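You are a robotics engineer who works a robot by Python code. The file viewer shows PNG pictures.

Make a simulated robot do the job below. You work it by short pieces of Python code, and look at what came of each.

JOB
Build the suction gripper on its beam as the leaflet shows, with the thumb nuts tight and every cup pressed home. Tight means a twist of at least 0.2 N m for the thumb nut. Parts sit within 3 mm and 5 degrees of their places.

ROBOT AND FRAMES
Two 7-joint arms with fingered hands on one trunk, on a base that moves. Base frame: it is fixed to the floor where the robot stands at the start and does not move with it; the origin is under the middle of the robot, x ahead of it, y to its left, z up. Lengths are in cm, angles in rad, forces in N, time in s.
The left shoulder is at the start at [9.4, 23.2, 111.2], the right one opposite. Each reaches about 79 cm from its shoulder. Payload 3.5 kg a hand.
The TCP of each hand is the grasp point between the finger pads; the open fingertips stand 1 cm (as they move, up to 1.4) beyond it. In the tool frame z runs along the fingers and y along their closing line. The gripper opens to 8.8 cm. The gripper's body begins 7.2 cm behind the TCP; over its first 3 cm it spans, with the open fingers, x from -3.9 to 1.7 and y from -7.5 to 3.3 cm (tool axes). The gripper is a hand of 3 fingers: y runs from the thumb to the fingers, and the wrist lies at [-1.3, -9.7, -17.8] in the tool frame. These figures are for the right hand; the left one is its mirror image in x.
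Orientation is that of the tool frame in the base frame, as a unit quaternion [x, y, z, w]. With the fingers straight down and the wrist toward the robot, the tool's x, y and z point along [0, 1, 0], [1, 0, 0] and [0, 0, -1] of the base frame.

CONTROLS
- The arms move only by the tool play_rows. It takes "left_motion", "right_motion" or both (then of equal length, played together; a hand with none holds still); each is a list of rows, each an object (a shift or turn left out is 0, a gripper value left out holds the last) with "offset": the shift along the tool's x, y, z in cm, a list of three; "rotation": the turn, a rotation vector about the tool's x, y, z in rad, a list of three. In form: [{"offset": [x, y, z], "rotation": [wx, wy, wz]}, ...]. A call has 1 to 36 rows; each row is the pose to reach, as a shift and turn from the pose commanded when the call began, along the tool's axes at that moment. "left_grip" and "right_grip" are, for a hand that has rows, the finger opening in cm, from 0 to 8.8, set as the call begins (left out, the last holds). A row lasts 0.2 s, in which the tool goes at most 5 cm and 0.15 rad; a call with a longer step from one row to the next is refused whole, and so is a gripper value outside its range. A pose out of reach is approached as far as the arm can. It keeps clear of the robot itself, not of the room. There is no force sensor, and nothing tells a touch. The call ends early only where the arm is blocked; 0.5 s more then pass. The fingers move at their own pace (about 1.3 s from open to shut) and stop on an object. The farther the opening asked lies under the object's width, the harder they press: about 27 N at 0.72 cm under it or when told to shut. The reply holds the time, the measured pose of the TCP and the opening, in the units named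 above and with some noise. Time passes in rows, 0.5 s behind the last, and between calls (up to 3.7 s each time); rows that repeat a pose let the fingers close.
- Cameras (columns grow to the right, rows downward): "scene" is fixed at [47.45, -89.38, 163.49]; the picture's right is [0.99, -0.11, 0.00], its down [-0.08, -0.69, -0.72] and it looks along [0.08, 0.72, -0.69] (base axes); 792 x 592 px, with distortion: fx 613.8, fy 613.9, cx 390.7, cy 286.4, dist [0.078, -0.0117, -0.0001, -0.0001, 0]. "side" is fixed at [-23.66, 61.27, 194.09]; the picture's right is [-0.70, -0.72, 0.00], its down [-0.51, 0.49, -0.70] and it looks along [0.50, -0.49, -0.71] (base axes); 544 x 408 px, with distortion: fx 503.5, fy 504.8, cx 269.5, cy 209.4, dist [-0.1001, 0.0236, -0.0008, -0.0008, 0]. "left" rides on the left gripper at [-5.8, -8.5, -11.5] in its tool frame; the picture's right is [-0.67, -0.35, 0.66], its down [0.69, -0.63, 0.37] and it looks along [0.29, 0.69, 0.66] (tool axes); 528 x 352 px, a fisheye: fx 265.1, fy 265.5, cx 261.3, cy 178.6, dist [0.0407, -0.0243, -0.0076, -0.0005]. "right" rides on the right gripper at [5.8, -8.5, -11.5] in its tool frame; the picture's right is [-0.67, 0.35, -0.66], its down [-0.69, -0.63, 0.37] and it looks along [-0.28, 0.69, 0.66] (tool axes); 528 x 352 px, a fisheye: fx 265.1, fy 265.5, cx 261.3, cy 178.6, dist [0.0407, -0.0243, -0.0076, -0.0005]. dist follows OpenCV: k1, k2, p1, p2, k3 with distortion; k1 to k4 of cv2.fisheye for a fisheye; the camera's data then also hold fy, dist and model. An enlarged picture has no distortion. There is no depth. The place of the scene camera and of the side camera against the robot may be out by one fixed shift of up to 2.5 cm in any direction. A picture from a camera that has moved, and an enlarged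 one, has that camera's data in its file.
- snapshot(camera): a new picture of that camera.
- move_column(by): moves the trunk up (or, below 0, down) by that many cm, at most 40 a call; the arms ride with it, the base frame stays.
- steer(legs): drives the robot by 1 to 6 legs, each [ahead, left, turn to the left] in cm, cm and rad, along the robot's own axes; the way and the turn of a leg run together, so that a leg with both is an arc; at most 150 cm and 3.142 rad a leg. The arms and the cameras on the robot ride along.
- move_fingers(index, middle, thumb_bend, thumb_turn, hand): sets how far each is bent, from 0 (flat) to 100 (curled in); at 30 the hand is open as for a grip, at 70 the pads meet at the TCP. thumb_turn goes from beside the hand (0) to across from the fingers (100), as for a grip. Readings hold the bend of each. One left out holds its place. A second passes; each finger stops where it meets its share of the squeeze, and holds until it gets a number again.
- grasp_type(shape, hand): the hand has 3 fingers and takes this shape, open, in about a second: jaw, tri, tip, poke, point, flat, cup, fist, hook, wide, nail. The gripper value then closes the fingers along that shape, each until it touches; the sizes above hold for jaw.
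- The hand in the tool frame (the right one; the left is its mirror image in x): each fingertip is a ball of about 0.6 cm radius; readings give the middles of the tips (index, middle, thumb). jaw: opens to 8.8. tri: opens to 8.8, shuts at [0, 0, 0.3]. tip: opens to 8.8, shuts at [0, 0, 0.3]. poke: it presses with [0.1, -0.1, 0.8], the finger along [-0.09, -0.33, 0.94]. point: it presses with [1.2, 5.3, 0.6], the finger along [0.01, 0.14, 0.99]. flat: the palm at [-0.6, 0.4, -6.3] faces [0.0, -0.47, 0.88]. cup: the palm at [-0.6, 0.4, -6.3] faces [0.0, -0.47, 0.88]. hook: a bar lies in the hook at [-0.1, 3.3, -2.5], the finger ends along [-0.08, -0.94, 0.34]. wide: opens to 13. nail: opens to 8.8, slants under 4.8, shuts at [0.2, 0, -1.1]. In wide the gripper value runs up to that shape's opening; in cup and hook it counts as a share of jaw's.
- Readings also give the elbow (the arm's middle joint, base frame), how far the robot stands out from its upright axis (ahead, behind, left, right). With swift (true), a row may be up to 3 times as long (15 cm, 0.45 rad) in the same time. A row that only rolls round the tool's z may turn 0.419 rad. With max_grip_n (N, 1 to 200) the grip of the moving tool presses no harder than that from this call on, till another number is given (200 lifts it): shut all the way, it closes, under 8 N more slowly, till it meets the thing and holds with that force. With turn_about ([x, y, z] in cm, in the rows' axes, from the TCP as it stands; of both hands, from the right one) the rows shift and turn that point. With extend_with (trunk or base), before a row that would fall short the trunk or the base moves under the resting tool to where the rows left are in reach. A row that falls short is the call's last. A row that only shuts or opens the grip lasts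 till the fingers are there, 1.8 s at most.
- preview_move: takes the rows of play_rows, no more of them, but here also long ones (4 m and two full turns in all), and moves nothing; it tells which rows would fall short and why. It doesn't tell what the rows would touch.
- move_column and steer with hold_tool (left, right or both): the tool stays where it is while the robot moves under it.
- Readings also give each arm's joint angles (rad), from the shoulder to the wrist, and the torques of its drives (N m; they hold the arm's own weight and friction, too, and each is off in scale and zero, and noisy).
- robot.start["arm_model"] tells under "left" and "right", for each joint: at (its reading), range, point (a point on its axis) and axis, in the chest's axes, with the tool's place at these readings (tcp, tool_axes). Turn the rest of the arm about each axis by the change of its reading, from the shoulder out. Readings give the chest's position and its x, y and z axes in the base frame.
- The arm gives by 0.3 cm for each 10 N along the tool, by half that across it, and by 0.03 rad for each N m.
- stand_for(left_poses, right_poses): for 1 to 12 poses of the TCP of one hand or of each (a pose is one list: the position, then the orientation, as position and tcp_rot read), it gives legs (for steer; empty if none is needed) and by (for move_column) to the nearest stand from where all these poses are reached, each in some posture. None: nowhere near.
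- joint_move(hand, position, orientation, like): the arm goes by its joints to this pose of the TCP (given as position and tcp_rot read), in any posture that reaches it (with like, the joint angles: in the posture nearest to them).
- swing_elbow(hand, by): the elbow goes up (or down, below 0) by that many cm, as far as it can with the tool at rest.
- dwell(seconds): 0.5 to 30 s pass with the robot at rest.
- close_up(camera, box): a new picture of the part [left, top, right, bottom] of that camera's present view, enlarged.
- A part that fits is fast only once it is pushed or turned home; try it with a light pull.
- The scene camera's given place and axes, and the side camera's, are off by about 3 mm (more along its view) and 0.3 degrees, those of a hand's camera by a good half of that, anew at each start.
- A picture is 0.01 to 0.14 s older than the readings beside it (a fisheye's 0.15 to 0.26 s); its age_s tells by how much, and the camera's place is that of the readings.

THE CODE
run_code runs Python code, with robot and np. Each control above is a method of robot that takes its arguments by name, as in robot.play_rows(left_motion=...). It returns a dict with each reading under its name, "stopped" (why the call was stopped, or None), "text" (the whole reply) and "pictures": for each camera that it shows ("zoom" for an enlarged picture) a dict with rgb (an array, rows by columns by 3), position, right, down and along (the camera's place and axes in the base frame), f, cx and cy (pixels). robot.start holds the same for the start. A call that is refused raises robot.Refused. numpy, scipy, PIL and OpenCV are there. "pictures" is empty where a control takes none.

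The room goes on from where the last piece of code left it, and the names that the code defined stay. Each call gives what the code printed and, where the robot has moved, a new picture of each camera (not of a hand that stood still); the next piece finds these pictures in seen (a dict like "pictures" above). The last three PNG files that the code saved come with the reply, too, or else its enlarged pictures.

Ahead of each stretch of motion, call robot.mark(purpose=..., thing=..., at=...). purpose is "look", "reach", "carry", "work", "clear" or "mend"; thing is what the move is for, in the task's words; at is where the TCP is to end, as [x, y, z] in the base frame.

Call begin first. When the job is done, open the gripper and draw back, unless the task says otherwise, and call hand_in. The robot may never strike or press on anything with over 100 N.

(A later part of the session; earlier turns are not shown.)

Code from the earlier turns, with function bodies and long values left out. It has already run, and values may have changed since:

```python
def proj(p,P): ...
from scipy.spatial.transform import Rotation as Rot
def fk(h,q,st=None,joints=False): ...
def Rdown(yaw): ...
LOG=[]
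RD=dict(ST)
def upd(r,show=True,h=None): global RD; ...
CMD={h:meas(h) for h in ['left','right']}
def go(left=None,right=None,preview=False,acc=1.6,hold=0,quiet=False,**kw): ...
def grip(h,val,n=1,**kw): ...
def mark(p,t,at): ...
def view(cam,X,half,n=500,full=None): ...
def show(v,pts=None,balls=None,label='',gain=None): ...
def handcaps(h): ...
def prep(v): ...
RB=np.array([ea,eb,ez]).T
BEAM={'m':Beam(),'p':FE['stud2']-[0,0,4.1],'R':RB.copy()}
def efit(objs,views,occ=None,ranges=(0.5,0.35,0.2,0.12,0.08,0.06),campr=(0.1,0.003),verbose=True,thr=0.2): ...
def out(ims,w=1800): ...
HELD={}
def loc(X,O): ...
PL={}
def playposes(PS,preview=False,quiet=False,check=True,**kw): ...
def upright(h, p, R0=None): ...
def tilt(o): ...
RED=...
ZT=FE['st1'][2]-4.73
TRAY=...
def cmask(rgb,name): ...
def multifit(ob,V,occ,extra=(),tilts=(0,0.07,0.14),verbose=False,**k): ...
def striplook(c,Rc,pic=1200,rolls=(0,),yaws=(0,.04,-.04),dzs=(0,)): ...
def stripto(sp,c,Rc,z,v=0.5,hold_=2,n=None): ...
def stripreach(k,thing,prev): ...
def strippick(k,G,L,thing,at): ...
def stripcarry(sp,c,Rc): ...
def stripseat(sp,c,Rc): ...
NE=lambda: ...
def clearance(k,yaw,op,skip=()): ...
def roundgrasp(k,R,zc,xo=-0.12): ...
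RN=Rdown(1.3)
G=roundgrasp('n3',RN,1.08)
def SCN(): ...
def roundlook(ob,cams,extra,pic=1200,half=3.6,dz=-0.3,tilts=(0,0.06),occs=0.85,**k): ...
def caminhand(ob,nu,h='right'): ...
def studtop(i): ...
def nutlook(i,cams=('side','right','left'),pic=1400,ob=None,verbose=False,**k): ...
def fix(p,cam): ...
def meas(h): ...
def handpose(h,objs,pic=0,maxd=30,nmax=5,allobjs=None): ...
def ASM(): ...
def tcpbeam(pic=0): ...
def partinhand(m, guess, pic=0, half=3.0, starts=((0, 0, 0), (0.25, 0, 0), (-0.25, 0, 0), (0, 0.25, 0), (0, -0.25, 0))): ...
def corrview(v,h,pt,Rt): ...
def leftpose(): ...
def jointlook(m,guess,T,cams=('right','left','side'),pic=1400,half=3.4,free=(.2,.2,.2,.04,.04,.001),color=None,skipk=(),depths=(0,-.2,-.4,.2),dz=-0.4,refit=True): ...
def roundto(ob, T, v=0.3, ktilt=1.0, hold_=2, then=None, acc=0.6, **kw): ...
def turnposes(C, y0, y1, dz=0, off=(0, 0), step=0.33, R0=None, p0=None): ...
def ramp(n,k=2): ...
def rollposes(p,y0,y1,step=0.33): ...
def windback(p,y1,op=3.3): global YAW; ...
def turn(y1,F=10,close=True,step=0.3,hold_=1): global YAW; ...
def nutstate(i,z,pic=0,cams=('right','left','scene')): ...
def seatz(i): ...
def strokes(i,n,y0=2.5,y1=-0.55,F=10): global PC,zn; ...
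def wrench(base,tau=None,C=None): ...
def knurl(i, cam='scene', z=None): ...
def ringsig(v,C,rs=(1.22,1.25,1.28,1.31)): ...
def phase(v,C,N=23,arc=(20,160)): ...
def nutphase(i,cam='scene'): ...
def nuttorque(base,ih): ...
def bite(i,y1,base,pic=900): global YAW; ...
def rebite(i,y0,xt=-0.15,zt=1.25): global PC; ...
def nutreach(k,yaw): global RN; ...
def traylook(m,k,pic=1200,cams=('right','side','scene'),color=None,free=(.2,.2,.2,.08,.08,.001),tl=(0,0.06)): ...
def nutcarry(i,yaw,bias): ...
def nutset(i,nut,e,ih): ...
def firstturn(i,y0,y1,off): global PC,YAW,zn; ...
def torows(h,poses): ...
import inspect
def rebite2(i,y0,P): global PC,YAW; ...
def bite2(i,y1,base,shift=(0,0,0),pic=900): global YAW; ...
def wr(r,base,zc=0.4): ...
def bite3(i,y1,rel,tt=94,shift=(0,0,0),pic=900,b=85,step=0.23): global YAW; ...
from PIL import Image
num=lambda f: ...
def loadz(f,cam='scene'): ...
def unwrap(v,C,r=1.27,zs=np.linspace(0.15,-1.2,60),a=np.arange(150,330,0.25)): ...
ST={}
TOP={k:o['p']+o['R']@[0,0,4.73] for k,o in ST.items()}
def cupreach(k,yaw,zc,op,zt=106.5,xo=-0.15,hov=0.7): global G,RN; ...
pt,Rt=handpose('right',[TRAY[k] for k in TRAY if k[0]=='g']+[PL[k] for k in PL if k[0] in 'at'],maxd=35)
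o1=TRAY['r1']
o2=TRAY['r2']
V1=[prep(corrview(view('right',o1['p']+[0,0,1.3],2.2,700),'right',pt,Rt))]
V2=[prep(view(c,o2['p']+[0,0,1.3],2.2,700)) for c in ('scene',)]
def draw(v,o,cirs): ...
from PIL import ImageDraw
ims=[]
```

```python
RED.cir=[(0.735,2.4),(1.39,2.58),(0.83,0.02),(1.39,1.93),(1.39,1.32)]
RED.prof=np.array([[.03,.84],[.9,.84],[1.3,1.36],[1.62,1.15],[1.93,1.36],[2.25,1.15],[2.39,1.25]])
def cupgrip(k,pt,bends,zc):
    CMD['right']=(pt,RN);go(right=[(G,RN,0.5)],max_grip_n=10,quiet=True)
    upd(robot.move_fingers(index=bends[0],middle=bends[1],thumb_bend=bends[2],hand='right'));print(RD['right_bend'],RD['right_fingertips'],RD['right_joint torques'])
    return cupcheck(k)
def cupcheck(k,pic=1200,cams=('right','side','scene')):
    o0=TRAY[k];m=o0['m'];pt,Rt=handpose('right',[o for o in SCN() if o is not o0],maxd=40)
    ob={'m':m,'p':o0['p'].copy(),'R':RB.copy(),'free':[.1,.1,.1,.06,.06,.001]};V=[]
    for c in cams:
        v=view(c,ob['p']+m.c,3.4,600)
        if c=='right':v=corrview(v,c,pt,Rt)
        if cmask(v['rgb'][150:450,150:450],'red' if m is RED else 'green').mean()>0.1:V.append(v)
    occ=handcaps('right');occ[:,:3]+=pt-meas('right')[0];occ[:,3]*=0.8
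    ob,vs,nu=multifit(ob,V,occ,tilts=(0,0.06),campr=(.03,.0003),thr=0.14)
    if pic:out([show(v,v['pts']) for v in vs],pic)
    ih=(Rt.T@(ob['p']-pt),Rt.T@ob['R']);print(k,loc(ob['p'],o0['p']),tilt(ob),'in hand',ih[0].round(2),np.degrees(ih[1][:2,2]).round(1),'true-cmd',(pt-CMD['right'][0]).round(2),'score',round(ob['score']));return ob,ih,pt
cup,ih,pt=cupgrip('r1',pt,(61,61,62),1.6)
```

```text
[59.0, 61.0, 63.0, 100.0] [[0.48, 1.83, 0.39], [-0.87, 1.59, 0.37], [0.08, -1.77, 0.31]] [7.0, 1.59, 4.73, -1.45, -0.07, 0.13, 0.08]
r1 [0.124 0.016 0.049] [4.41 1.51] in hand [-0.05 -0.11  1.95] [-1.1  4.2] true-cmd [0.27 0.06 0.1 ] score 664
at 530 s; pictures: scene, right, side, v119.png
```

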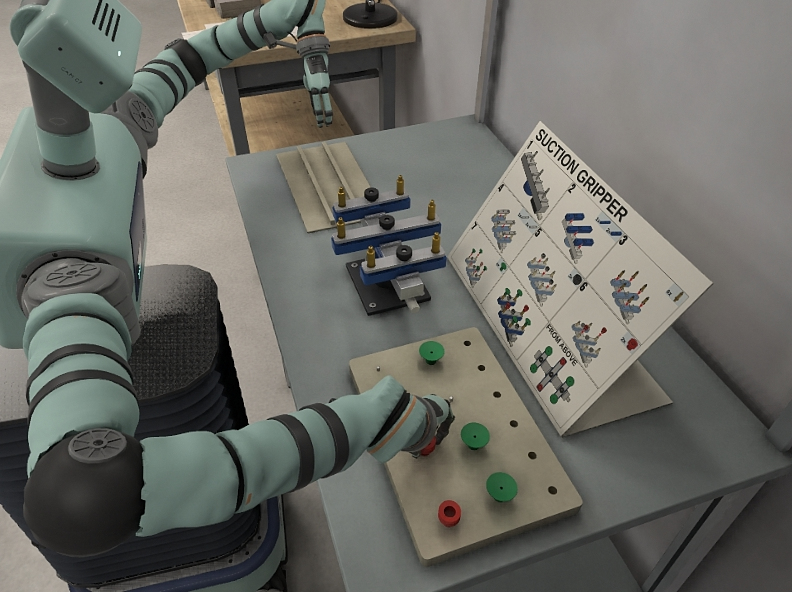

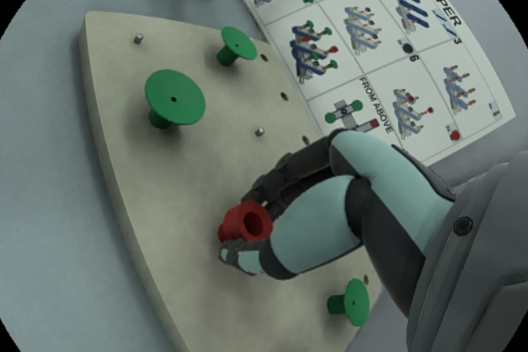

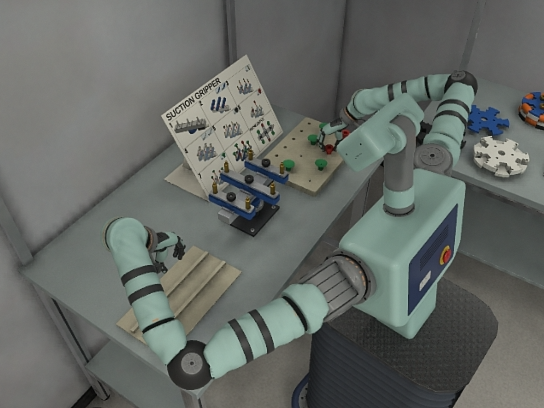

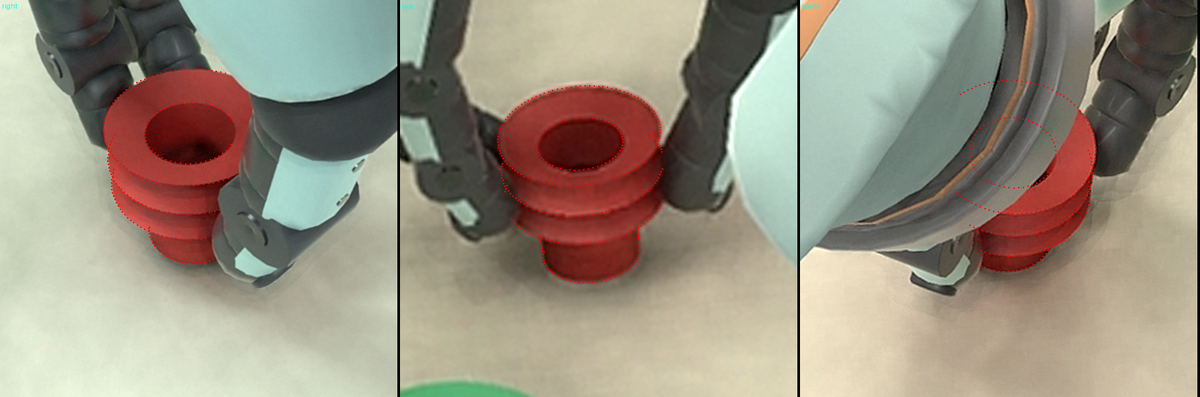

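```python
def cupcarry(k,t,yaw,ih,pt,bias=(0,0,0),zt=107.5,ktilt=0.6):
    m=TRAY.pop(k)['m'];a=ih[1][:,2].copy();a[:2]*=ktilt;a/=np.linalg.norm(a);w=np.cross([0,0,-1.],a);Rl=Rot.from_rotvec(w).as_matrix()@np.diag([1,-1,-1.])
    HELD['right']=(m,ih[0],Rl);p0,R0=CMD['right'];pT,RT=upright('right',TOP[t]+[0,0,0.75]+np.array(bias),Rdown(yaw));pT=pT-(pt-p0)
    mark('carry',('red' if k[0]=='r' else 'green')+' cup',pT-[0,0,1.6])
    go(right=[(p0+[0,0,1.2],R0,0.8),(np.r_[p0[:2],zt],R0,4,7),(np.r_[pT[:2],zt+0.5],RT,4.6,3),(pT+[0,0,1.2],RT,2),(pT,RT,0.8)],acc=1.3,hold=2)
    return m,(ih[0],Rl)
def cuplook(m,ih,t,pic=1400,cams=('right','left','scene','side'),free=(.2,.2,.2,.08,.08,.001),starts=(0,-.2,.2),refit=True):
    pt,Rt=tcpbeam();pl,Rl=ih;col='red' if m is RED else 'green'
    if refit:
        p2,R2,_=partinhand(m,ih,half=3.2);cam=np.array([5.8,-8.5,-11.5]);r_=p2-cam;pl=cam+r_*(pl[2]-cam[2])/r_[2];Rl=R2
    ob={'m':m,'p':pt+Rt@pl,'R':Rt@Rl,'free':list(free)};C=ob['p']+[0,0,0.8];V=[]
    for c in cams:
        v=view(c,C,3.2,600)
        if c=='right':v=corrview(v,c,pt,Rt);dr=v['along']
        if c=='left':v=corrview(v,c,*leftpose())
        if cmask(v['rgb'][150:400,150:450],col).mean()>0.12:V.append(prep(v))
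    occ=handcaps('right');occ[:,:3]+=pt-meas('right')[0];occ[:,3]*=0.8
    ex=[dict(o,free=None,noedge=1) for o in [BEAM]+[PL[k] for k in PL if k!=t and k!='c'+t]];best=None;sc_=[]
    for d in starts:
        o=dict(ob);o['p']=ob['p']+d*dr
        vs,nu=efit([o]+ex,V,occ,ranges=(.2,.12,.08,.05),campr=(.01,.0003),verbose=False,thr=0.14);sc_.append(round(o['score']))
        if best is None or o['score']>best[0]['score']:best=(o,vs)
    ob,vs=best
    if pic:out([show(v,v['pts']) for v in vs],pic)
    e=loc(ob['p'],TOP[t]);ih=(Rt.T@(ob['p']-pt),Rt.T@ob['R'])
    print('off',e,'tilt',tilt(ob),'score',sc_,len(V),'in hand',ih[0].round(2),np.degrees(ih[1][:2,2]).round(1),'true-cmd',(pt-CMD['right'][0]).round(2))
    return ob,e,ih
m,ih=cupcarry('r1','t2f',0.3,ih,pt)
cup,e,ih=cuplook(m,ih,'t2f')
```

```text
right t 535.1 pos [ 64.62  -6.58 104.91] err [ 0.34 -0.09  0.06] [ 0. -1.  5.] open 2.08 q [ 2.35  0.71 -1.84  1.56  1.85 -1.12  1.52] tips [[0.51, 1.61, 0.21], [-0.95, 1.34, 0.31], [0.02, -1.95, 0.29]]
off [-0.023 -0.282  0.783] tilt [-1.45 -0.18] score [1042, 1041, 1041] 4 in hand [-0.17 -0.2   1.88] [-0.4  1.2] true-cmd [ 0.36 -0.09  0.06]
at 535 s; pictures: scene, right, side, v120.png
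```

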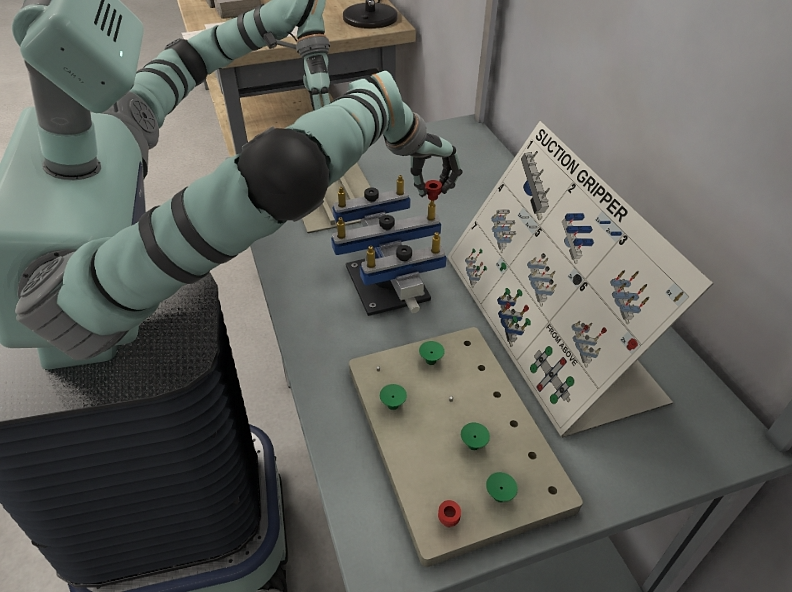

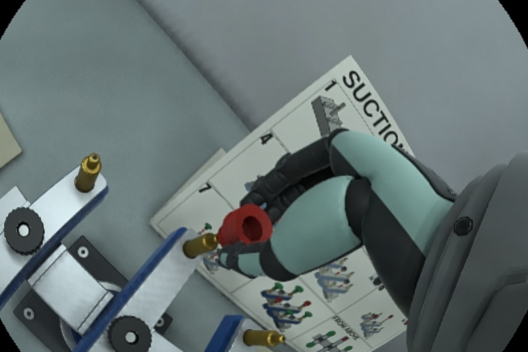

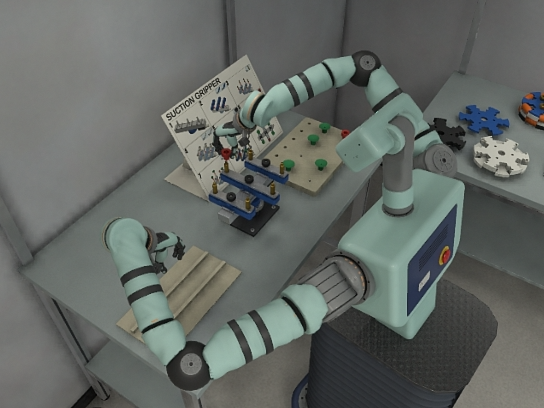

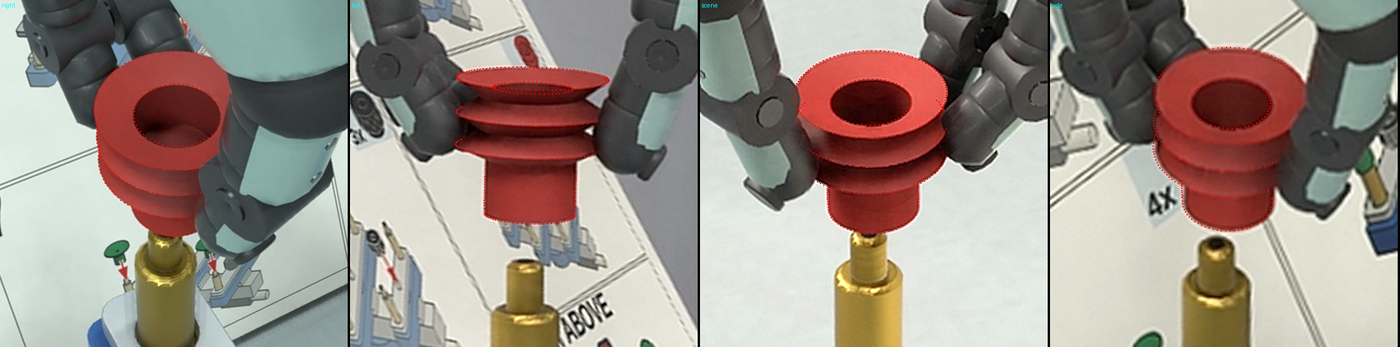

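```python
def force(base):
    r=LOG[-1];q=np.array(r['right_joint angles']);p,R=fk('right',q,r);J=np.zeros((6,7));c=np.array([-0.1,0,1.5])
    for j in range(7):
        dq=np.zeros(7);dq[j]=1e-4;p2,R2=fk('right',q+dq,r);J[:3,j]=((p2+R2@c)-(p+R@c))/1e-4/100;J[3:,j]=Rot.from_matrix(R2@R.T).as_rotvec()/1e-4
    d=np.array(r['right_joint torques'])-np.array(base);s=np.array([.45,.45,.35,.35,.06,.06,.04]);pr=np.array([10,10,30,.05,.05,.03])
    A=J.T/s[:,None];Cv=np.linalg.inv(A.T@A+np.diag(1/pr**2));return (Cv@A.T@(d/s))[:3].round(1)
def cupset(m,t,cup,e,ih,tol=0.09):
    global FB
    B=[RD['right_joint torques']]
    for it in range(3):
        if np.hypot(*e[:2])<(tol+0.02 if it else tol):break
        roundto(cup,TOP[t]+[0,0,0.22],ktilt=0.8);B.append(RD['right_joint torques'])
        cup,e,ih=cuplook(m,ih,t,pic=0,starts=(0,.15),refit=False)
    else:raise RuntimeError('not aligned')
    FB=np.mean(B,0)
    roundto(cup,TOP[t]+[0,0,0.08]+RB@(e*[.3,.3,0]),ktilt=0.5,then=(0.55,0.25))
    cup,e,ih=cuplook(m,ih,t,starts=(0,-.2));print('force',force(FB),RD['right_fingertips']);return cup,e,ih
cup,e,ih=cupset(m,'t2f',cup,e,ih)
```

```text
off [-0.066  0.079  0.32 ] tilt [-0.18  0.19] score [1078, 1078] 4 in hand [-0.1  -0.18  1.82] [-0.2  1.4] true-cmd [ 0.28 -0.1   0.1 ]
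off [-0.002  0.038 -0.499] tilt [-0.54  0.77] score [1088, 556] 4 in hand [-0.06 -0.18  2.  ] [0.4 1.1] true-cmd [ 0.3  -0.12  0.25]
force [ 0.1  0.2 -0.1] [[0.51, 1.61, 0.21], [-0.95, 1.34, 0.31], [0.02, -1.95, 0.29]]
at 538 s; pictures: scene, right, side, v121.png
```

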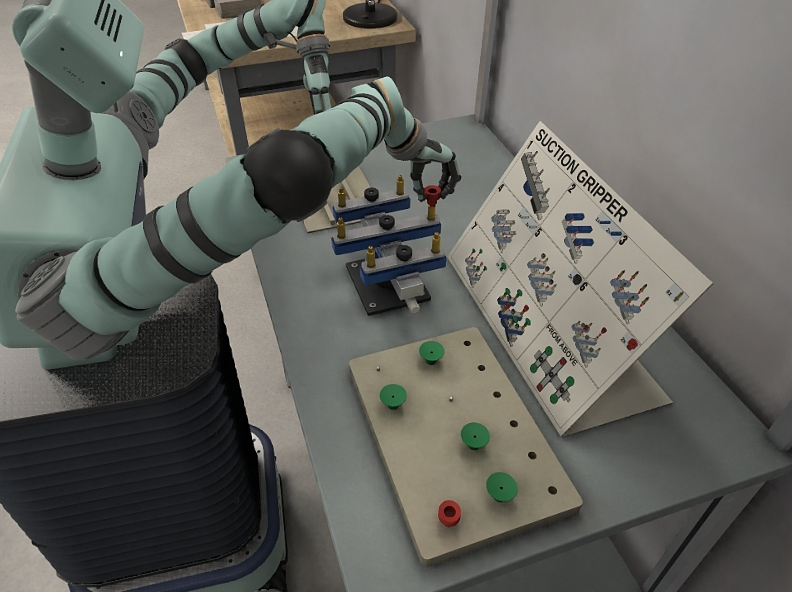

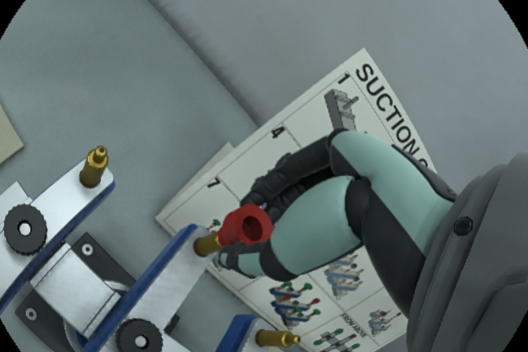

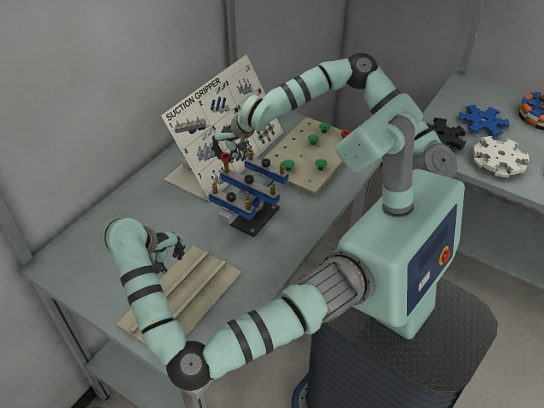

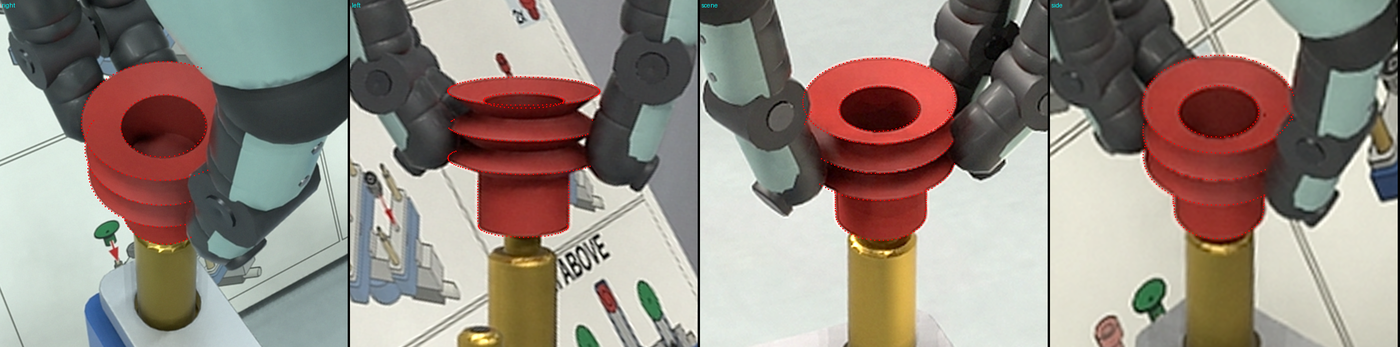

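```python
p0,R0=CMD['right'];mark('work','red cup',p0-[0,0,0.8])
playposes({'right':[(p0-[0,0,d],R0) for d in (0,0.05,0.2,0.4,0.6,0.8,0.85)]},right_grip=1.4,max_grip_n=25,quiet=True)
print('force',force(FB),RD['right_fingertips'],RD['right_opening']);cup,e,ih=cuplook(m,ih,'t2f',starts=(0,-.2))
```

```text
force [ 1.5  0.5 -8.2] [[0.51, 1.61, 0.21], [-0.95, 1.34, 0.31], [-0.07, -1.64, 0.36]] 1.8
off [ 0.044 -0.026 -0.973] tilt [-6.59  4.83] score [500, 483] 4 in hand [-0.28  0.05  1.79] [ 5.  -4.6] true-cmd [ 0.08 -0.03  0.41]
at 539 s; pictures: scene, right, side, v122.png
```

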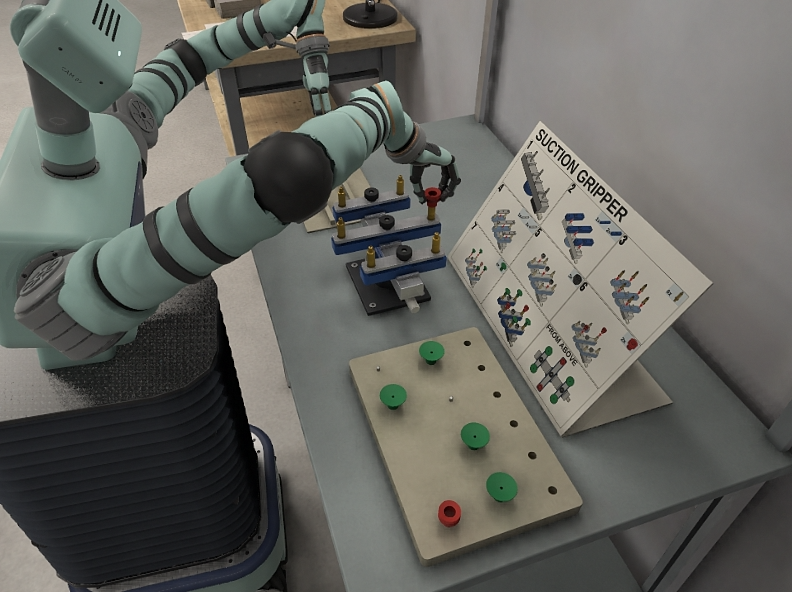

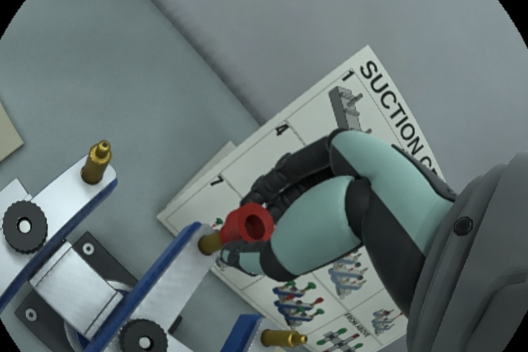

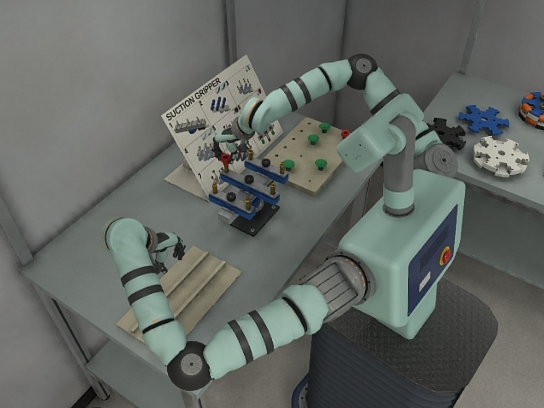

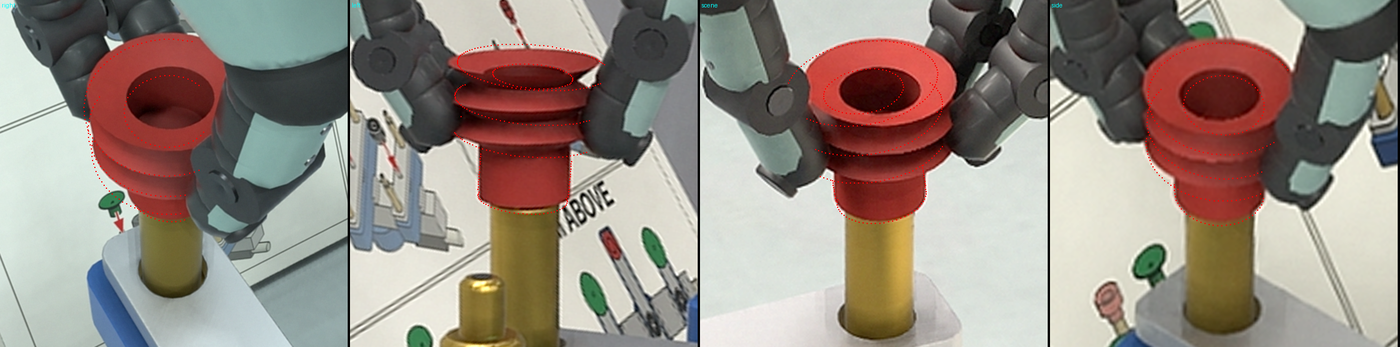

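```python
def cupseat(m,t,z=-0.88,pic=0,cams=('right','left','scene','side'),hand=True):
    pt,Rt=tcpbeam() if hand else meas('right');col='red' if m is RED else 'green'
    C=TOP[t]+[0,0,z+0.8];V=[]
    for c in cams:
        v=view(c,C,2.8,600)
        if v is None:continue
        if c=='right':v=corrview(v,c,pt,Rt)
        if c=='left':v=corrview(v,c,*leftpose())
        if cmask(v['rgb'][150:400,150:450],col).mean()>0.12:V.append(prep(v))
    occ=handcaps('right');occ[:,:3]+=pt-meas('right')[0];occ[:,3]*=0.8
    ex=[dict(o,free=None,noedge=1) for o in [BEAM]+[PL[k] for k in PL if k!=t and k!='c'+t]];best=None;sc_=[]
    for d in (0,0.2,0.4):
        o={'m':m,'p':TOP[t]+[0,0,z+d],'R':RB.copy(),'free':[.05,.05,.2,.03,.03,.001]}
        vs,nu=efit([o]+ex,V,occ,ranges=(.15,.1,.07,.05),campr=(.01,.0003),verbose=False,thr=0.14);sc_.append(round(o['score']))
        if best is None or o['score']>best[0]['score']:best=(o,vs)
    ob,vs=best
    if pic:out([show(v,v['pts']) for v in vs],pic)
    e=loc(ob['p'],TOP[t]);print('   cup',e,'tilt',tilt(ob),sc_,len(V),'in hand',(Rt.T@(ob['p']-pt)).round(2),'true-cmd',(pt-CMD['right'][0]).round(2));return ob,e
cup,e=cupseat(m,'t2f',pic=1600)
```

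```text
cup [ 0.014  0.025 -0.935] tilt [0.09 0.06] [1033, 977, 524] 4 in hand [-0.23  0.03  1.75] true-cmd [ 0.08 -0.03  0.41]
at 539 s; pictures: v123.png
```

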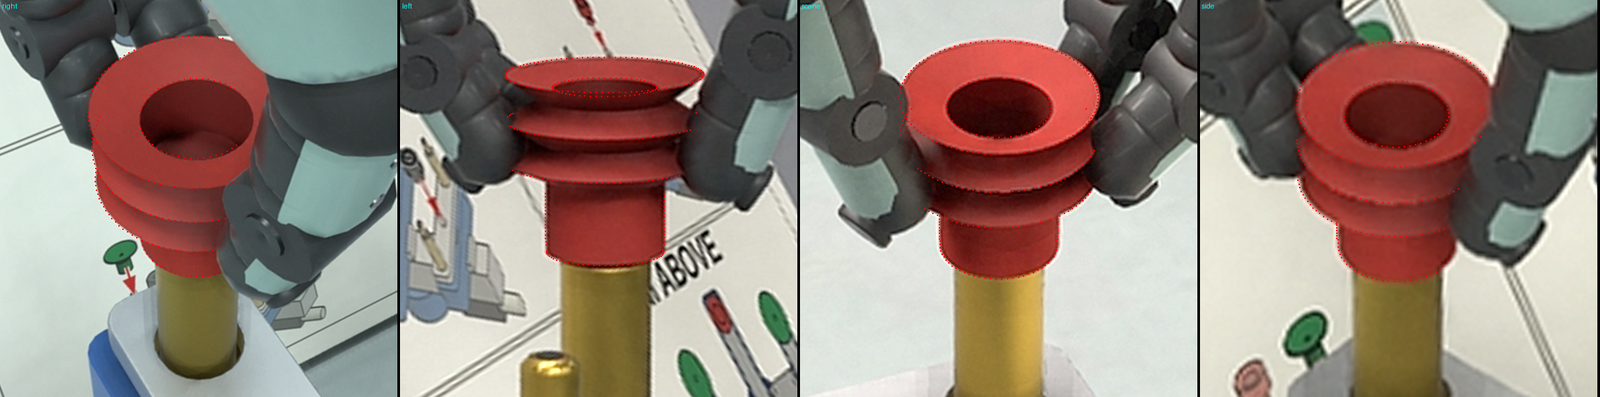

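```python
p0,R0=CMD['right']
playposes({'right':[(p0-[0,0,d],R0) for d in (0.2,0.35)]},quiet=True)
F=force(FB);print('force',F);cup,e=cupseat(m,'t2f')
p1=CMD['right'][0];up=-F[2]*0.04+0.3
playposes({'right':[(p1+[0,0,d*up],R0) for d in (0.25,0.5,0.7,0.85,1)]},max_grip_n=4,quiet=True)
print('force',force(FB),RD['right_fingertips'],RD['right_opening']);cup,e=cupseat(m,'t2f',pic=1400)
```

```text
force [  2.2   1.3 -15.4]
   cup [ 0.015  0.03  -0.936] tilt [0.11 0.1 ] [1065, 968, 512] 4 in hand [-0.16  0.05  1.73] true-cmd [ 0.07 -0.1   0.73]
force [2.6 1.1 2.1] [[0.51, 1.61, 0.21], [-1.06, 1.57, 0.3], [0.03, -1.99, 0.29]] 1.77
   cup [ 0.023  0.03  -0.931] tilt [ 0.26 -0.05] [1068, 1023, 442] 4 in hand [-0.22 -0.26  1.88] true-cmd [ 0.36  0.06 -0.01]
at 541 s; pictures: scene, side, v124.png
```

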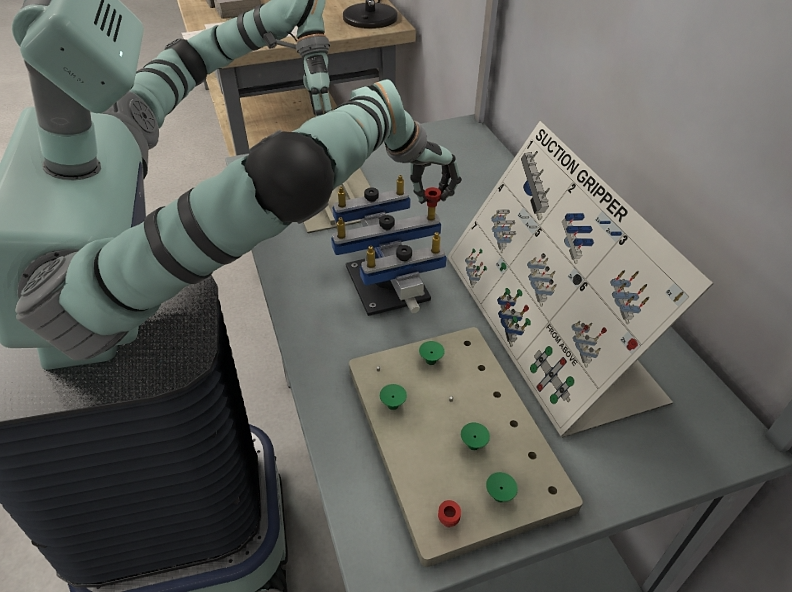

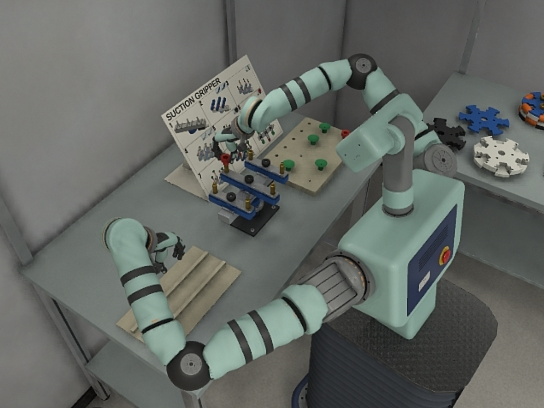

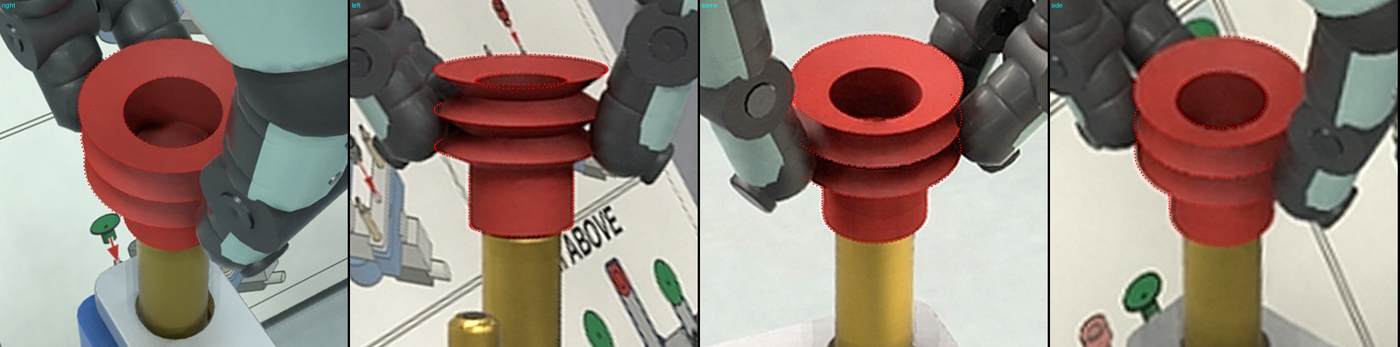

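```python
p1,R0=CMD['right']
playposes({'right':[(p1+[0,0,d],R0) for d in (0.15,0.3)]},quiet=True)
print('force',force(FB),RD['right_fingertips'],RD['right_opening']);cup,e=cupseat(m,'t2f',pic=1400)
```

```text
force [ 1.  -1.3  6.6] [[0.59, 1.61, 0.31], [-1.06, 1.57, 0.3], [0.03, -1.99, 0.29]] 1.77
   cup [ 0.018  0.017 -0.932] tilt [ 0.15 -0.11] [1120, 950, 502] 4 in hand [-0.1  0.   2. ] true-cmd [ 0.15 -0.15 -0.2 ]
at 542 s; pictures: scene, side, v125.png
```

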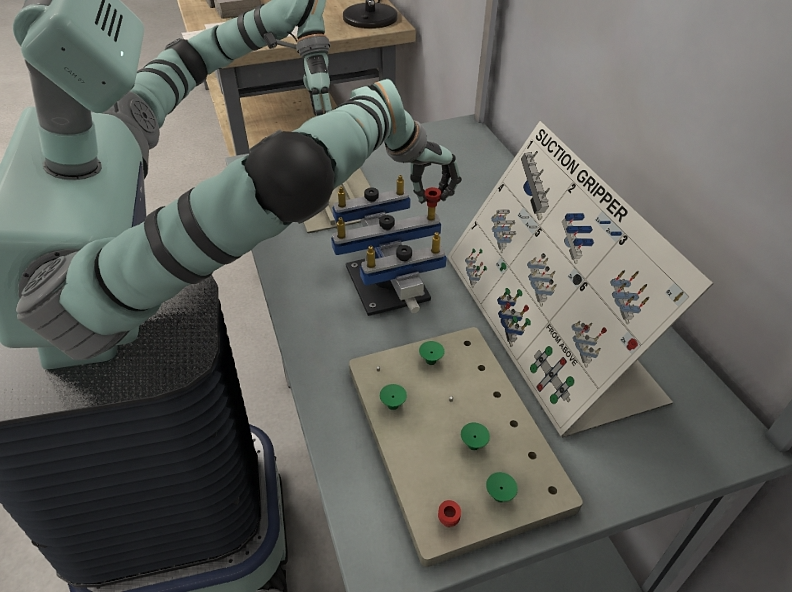

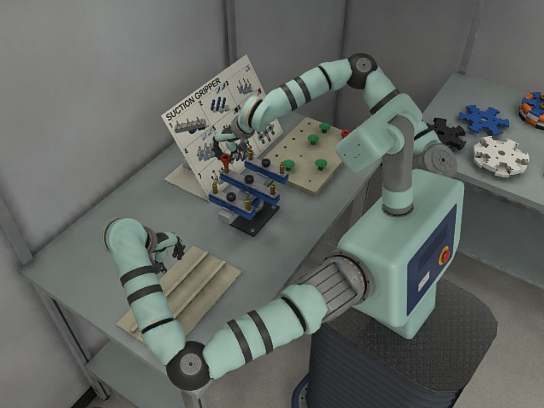

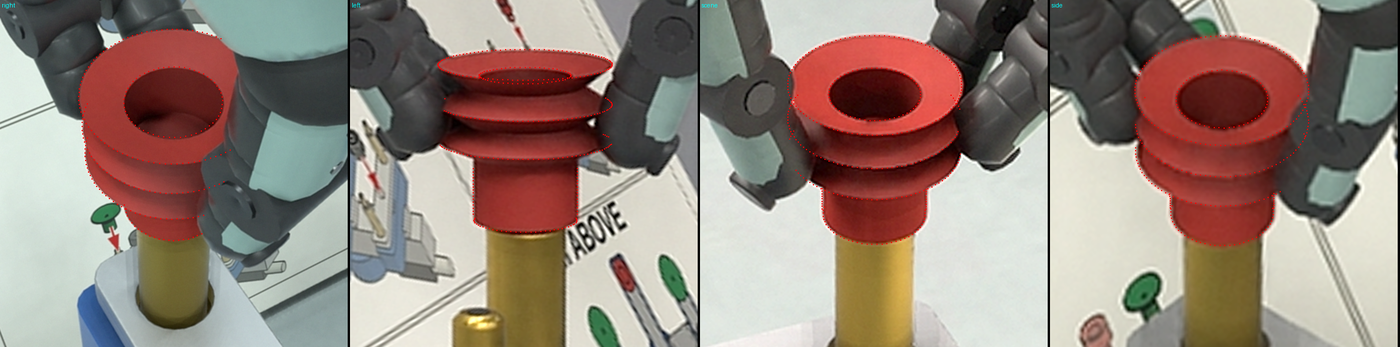

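```python
def letgo(t,cup,op):
    PL['c'+t]=dict(cup,free=None);mark('clear',('red' if cup['m'] is RED else 'green')+' cup',CMD['right'][0]);grip('right',op,max_grip_n=10,quiet=True);print(RD['right_opening'],RD['right_fingertips'])
letgo('t2f',cup,4.0)
pt=cupreach('r2',0.45,1.6,4.0,zt=107)
```

```text
3.95 [[0.47, 2.56, 0.36], [-1.01, 2.6, 0.45], [0.03, -2.72, 0.22]]
right t 548.5 pos [ 59.63 -54.78  90.14] err [ 0.19 -0.01  0.1 ] [-2. -3.  4.] open 3.95 q [ 1.8   1.89 -1.95  1.8   2.16 -0.62 -0.17] tips [[0.47, 2.56, 0.36], [-0.91, 2.55, 0.37], [0.03, -2.72, 0.22]]
right/Rev:229/254 right/Rev:224/231
  cam right nuis [0.071 0.004 0.038] [-0.6  3.   0.1]
cup in hand [-0.022 -0.227  2.742] true-cmd [ 0.258 -0.009  0.142] meas-cmd [ 0.187 -0.013  0.104]
at 548 s; pictures: scene, right, side, v126.png
```

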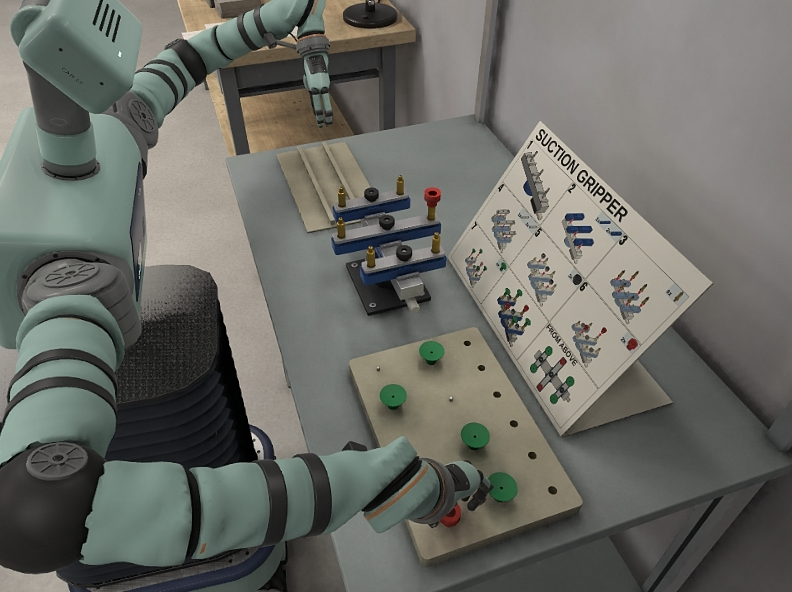

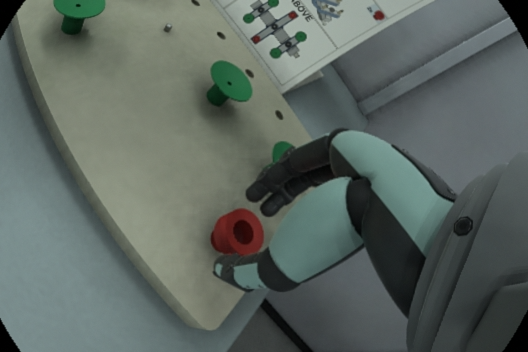

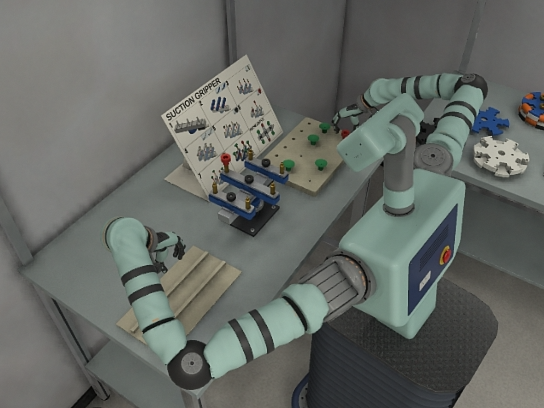

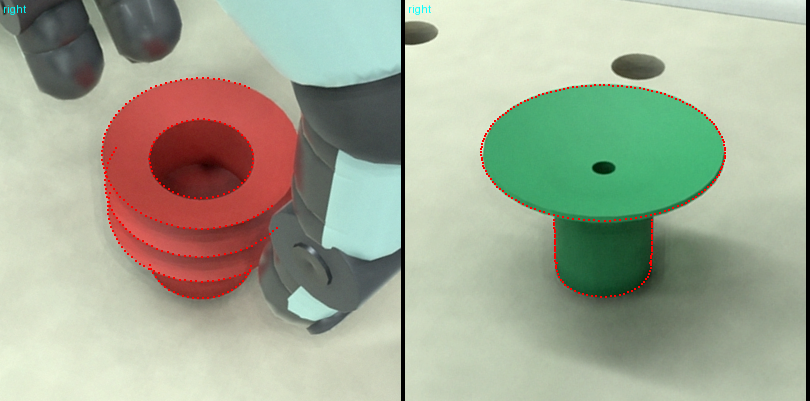

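```python
cup,ih,pt=cupgrip('r2',pt,(61,61,62),1.6)
```

```text
[60.0, 62.0, 62.0, 100.0] [[0.57, 1.73, 0.47], [-1.0, 1.47, 0.37], [0.11, -1.78, 0.31]] [6.4, 1.77, 5.01, -1.53, -0.06, 0.22, 0.09]
r2 [ 0.017 -0.087  0.001] [-0.23  1.56] in hand [-0.24  0.06  1.99] [ 1.3 -0.2] true-cmd [-0.06 -0.02  0.09] score 641
at 551 s; pictures: scene, right, side, v127.png
```

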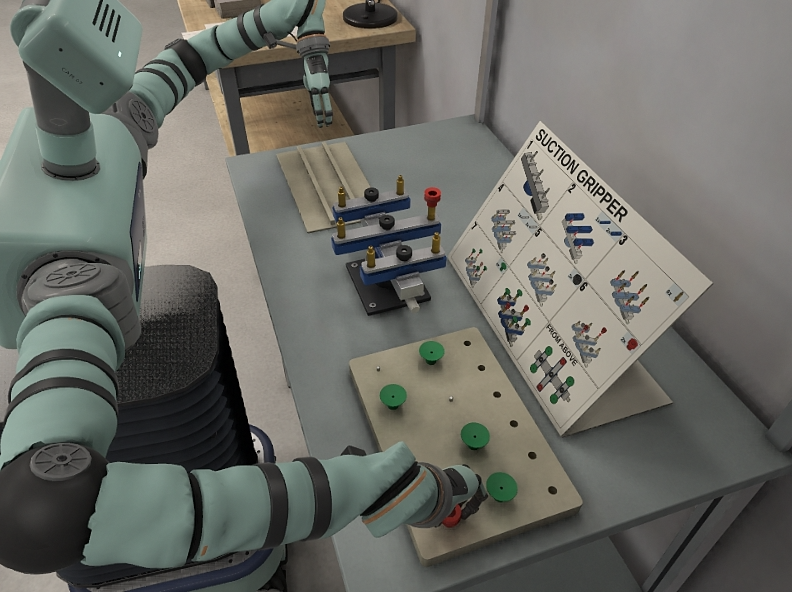

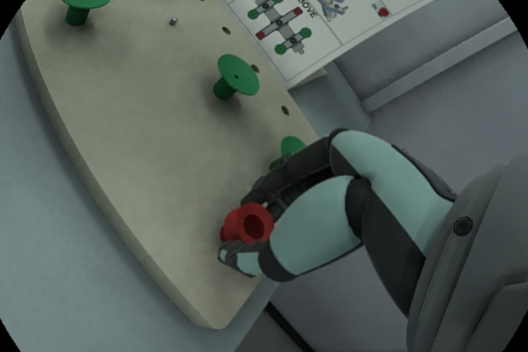

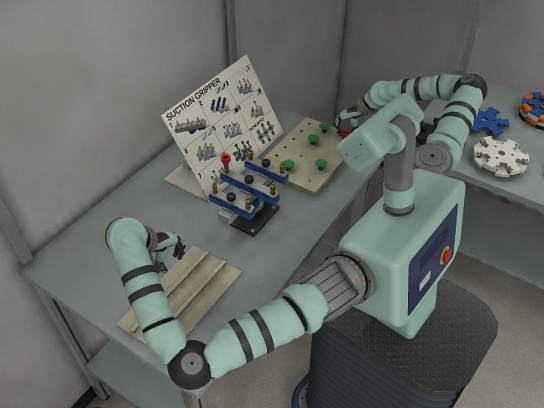

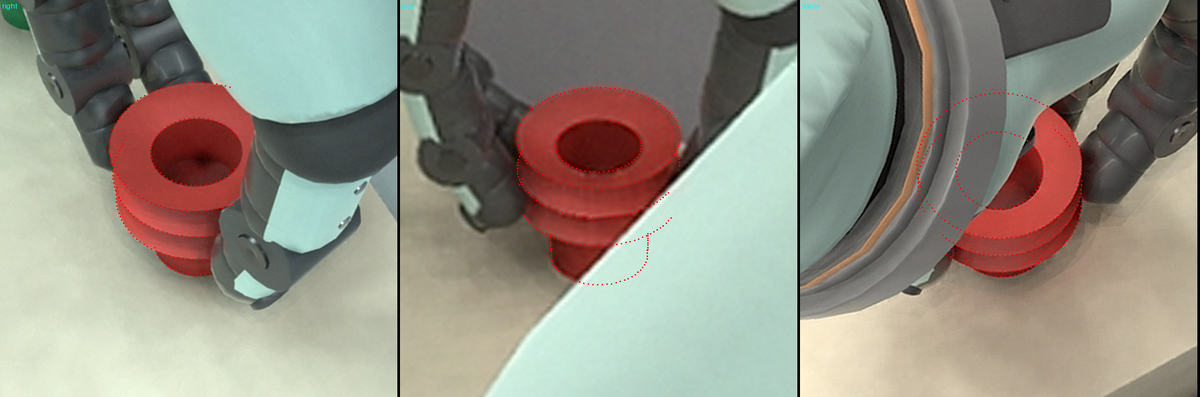

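```python
m,ih=cupcarry('r2','t2n',0.3,ih,pt,bias=(0.05,0,0))
cup,e,ih=cuplook(m,ih,'t2n')
```

```text
right t 555.9 pos [ 48.8   -9.67 104.88] err [-0.08 -0.16 -0.01] [ 1. -1. -1.] open 1.96 q [ 2.38  0.9  -1.62  2.16  1.87 -1.43  2.05] tips [[0.57, 1.73, 0.47], [-0.82, 1.58, 0.4], [0.01, -1.82, 0.36]]
off [-0.036 -0.09   0.648] tilt [-0.34  1.62] score [958, 966, 960] 4 in hand [-0.29  0.05  1.97] [ 2.5 -0.3] true-cmd [-0.13 -0.07 -0.03]
at 556 s; pictures: scene, right, side, v128.png
```

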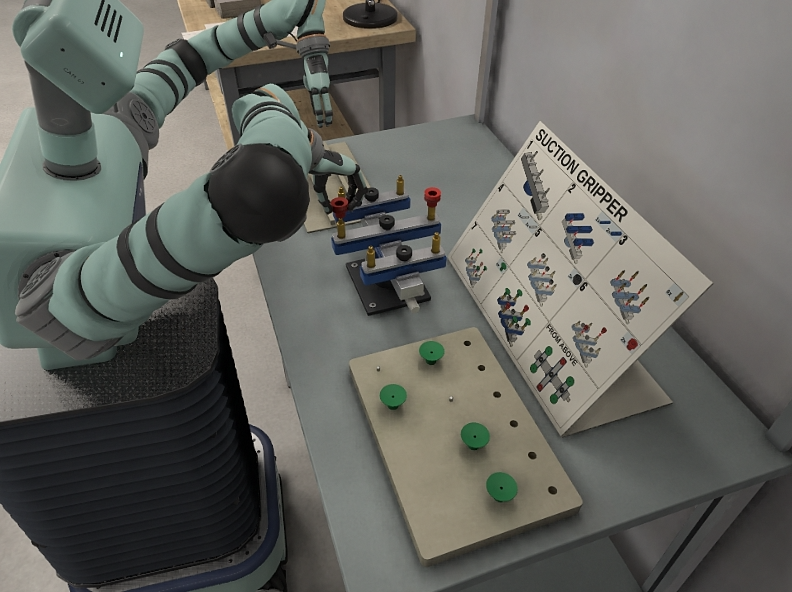

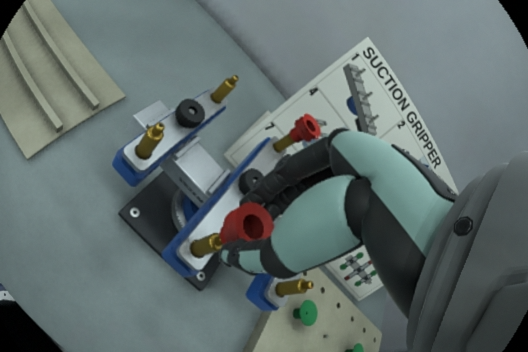

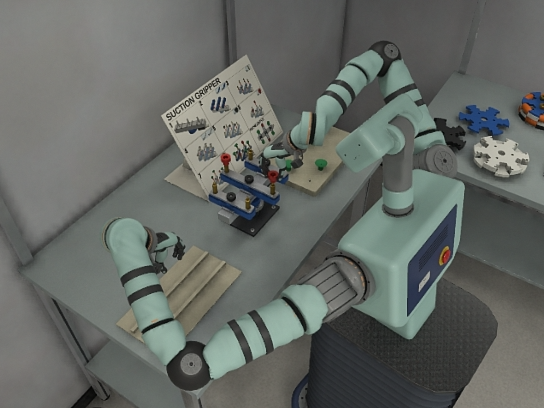

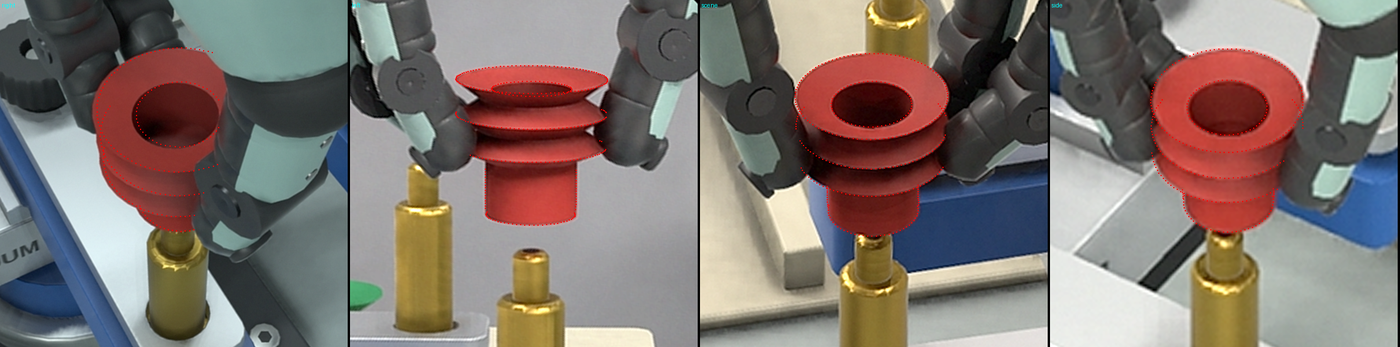

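```python
def cuppress(m,t,e,op=1.4,Fg=25,extra=0.75):
    p0,R0=CMD['right'];d=e[2]+0.93+extra;nm=('red' if m is RED else 'green')+' cup';mark('work',nm,p0-[0,0,d])
    playposes({'right':[(p0-[0,0,d*f],R0) for f in (0,0.05,0.2,0.4,0.6,0.8,0.95,1)]},right_grip=op,max_grip_n=Fg,quiet=True)
    F=force(FB);print('press',F,RD['right_fingertips'],RD['right_opening']);cup,e=cupseat(m,t);return cup,e,F
def cuppull(m,t,F,more=0.5,Fg=4,pic=1400):
    p1,R0=CMD['right'];up=-F[2]*0.04+more
    playposes({'right':[(p1+[0,0,d*up],R0) for d in (0.2,0.45,0.65,0.8,0.92,1)]},max_grip_n=Fg,quiet=True)
    F=force(FB);print('pull',F,RD['right_fingertips'],RD['right_opening']);cup,e=cupseat(m,t,pic=pic);return cup,e,F
cup,e,ih=cupset(m,'t2n',cup,e,ih,tol=0.1)
if e[2]<-0.3 and np.hypot(*e[:2])<0.12:
    cup,e,F=cuppress(m,'t2n',e)
    if e[2]<-0.88:cup,e,F=cuppull(m,'t2n',F)
```

```text
off [ 0.019  0.023 -0.499] tilt [ 0.24 -0.12] score [1098, 1097] 4 in hand [-0.06 -0.15  1.94] [1.2 0.4] true-cmd [ 0.13 -0.16 -0.1 ]
force [ 1.2 -0.3 -0.5] [[0.49, 1.61, 0.36], [-0.76, 1.63, 0.37], [0.01, -1.82, 0.36]]
press [ 2.6  0.9 -0.1] [[0.5, 1.39, 0.44], [-0.87, 1.49, 0.29], [0.01, -1.65, 0.32]] 1.64
   cup [ 0.006  0.025 -0.924] tilt [ 0.06 -0.02] [1147, 509, 527] 4 in hand [0.01 0.14 1.14] true-cmd [-0.13 -0.29 -0.15]
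pull [-0.7 -0.5  1.5] [[0.47, 1.12, 0.31], [-0.96, 1.43, 0.32], [-0.02, -1.23, 0.23]] 1.65
   cup [ 0.011  0.034 -0.417] tilt [ 0.86 -3.42] [416, 463, 635] 4 in hand [ 0.02 -0.03  1.3 ] true-cmd [ 0.04 -0.26  0.02]
at 561 s; pictures: scene, right, side, v129.png, v130.png
```

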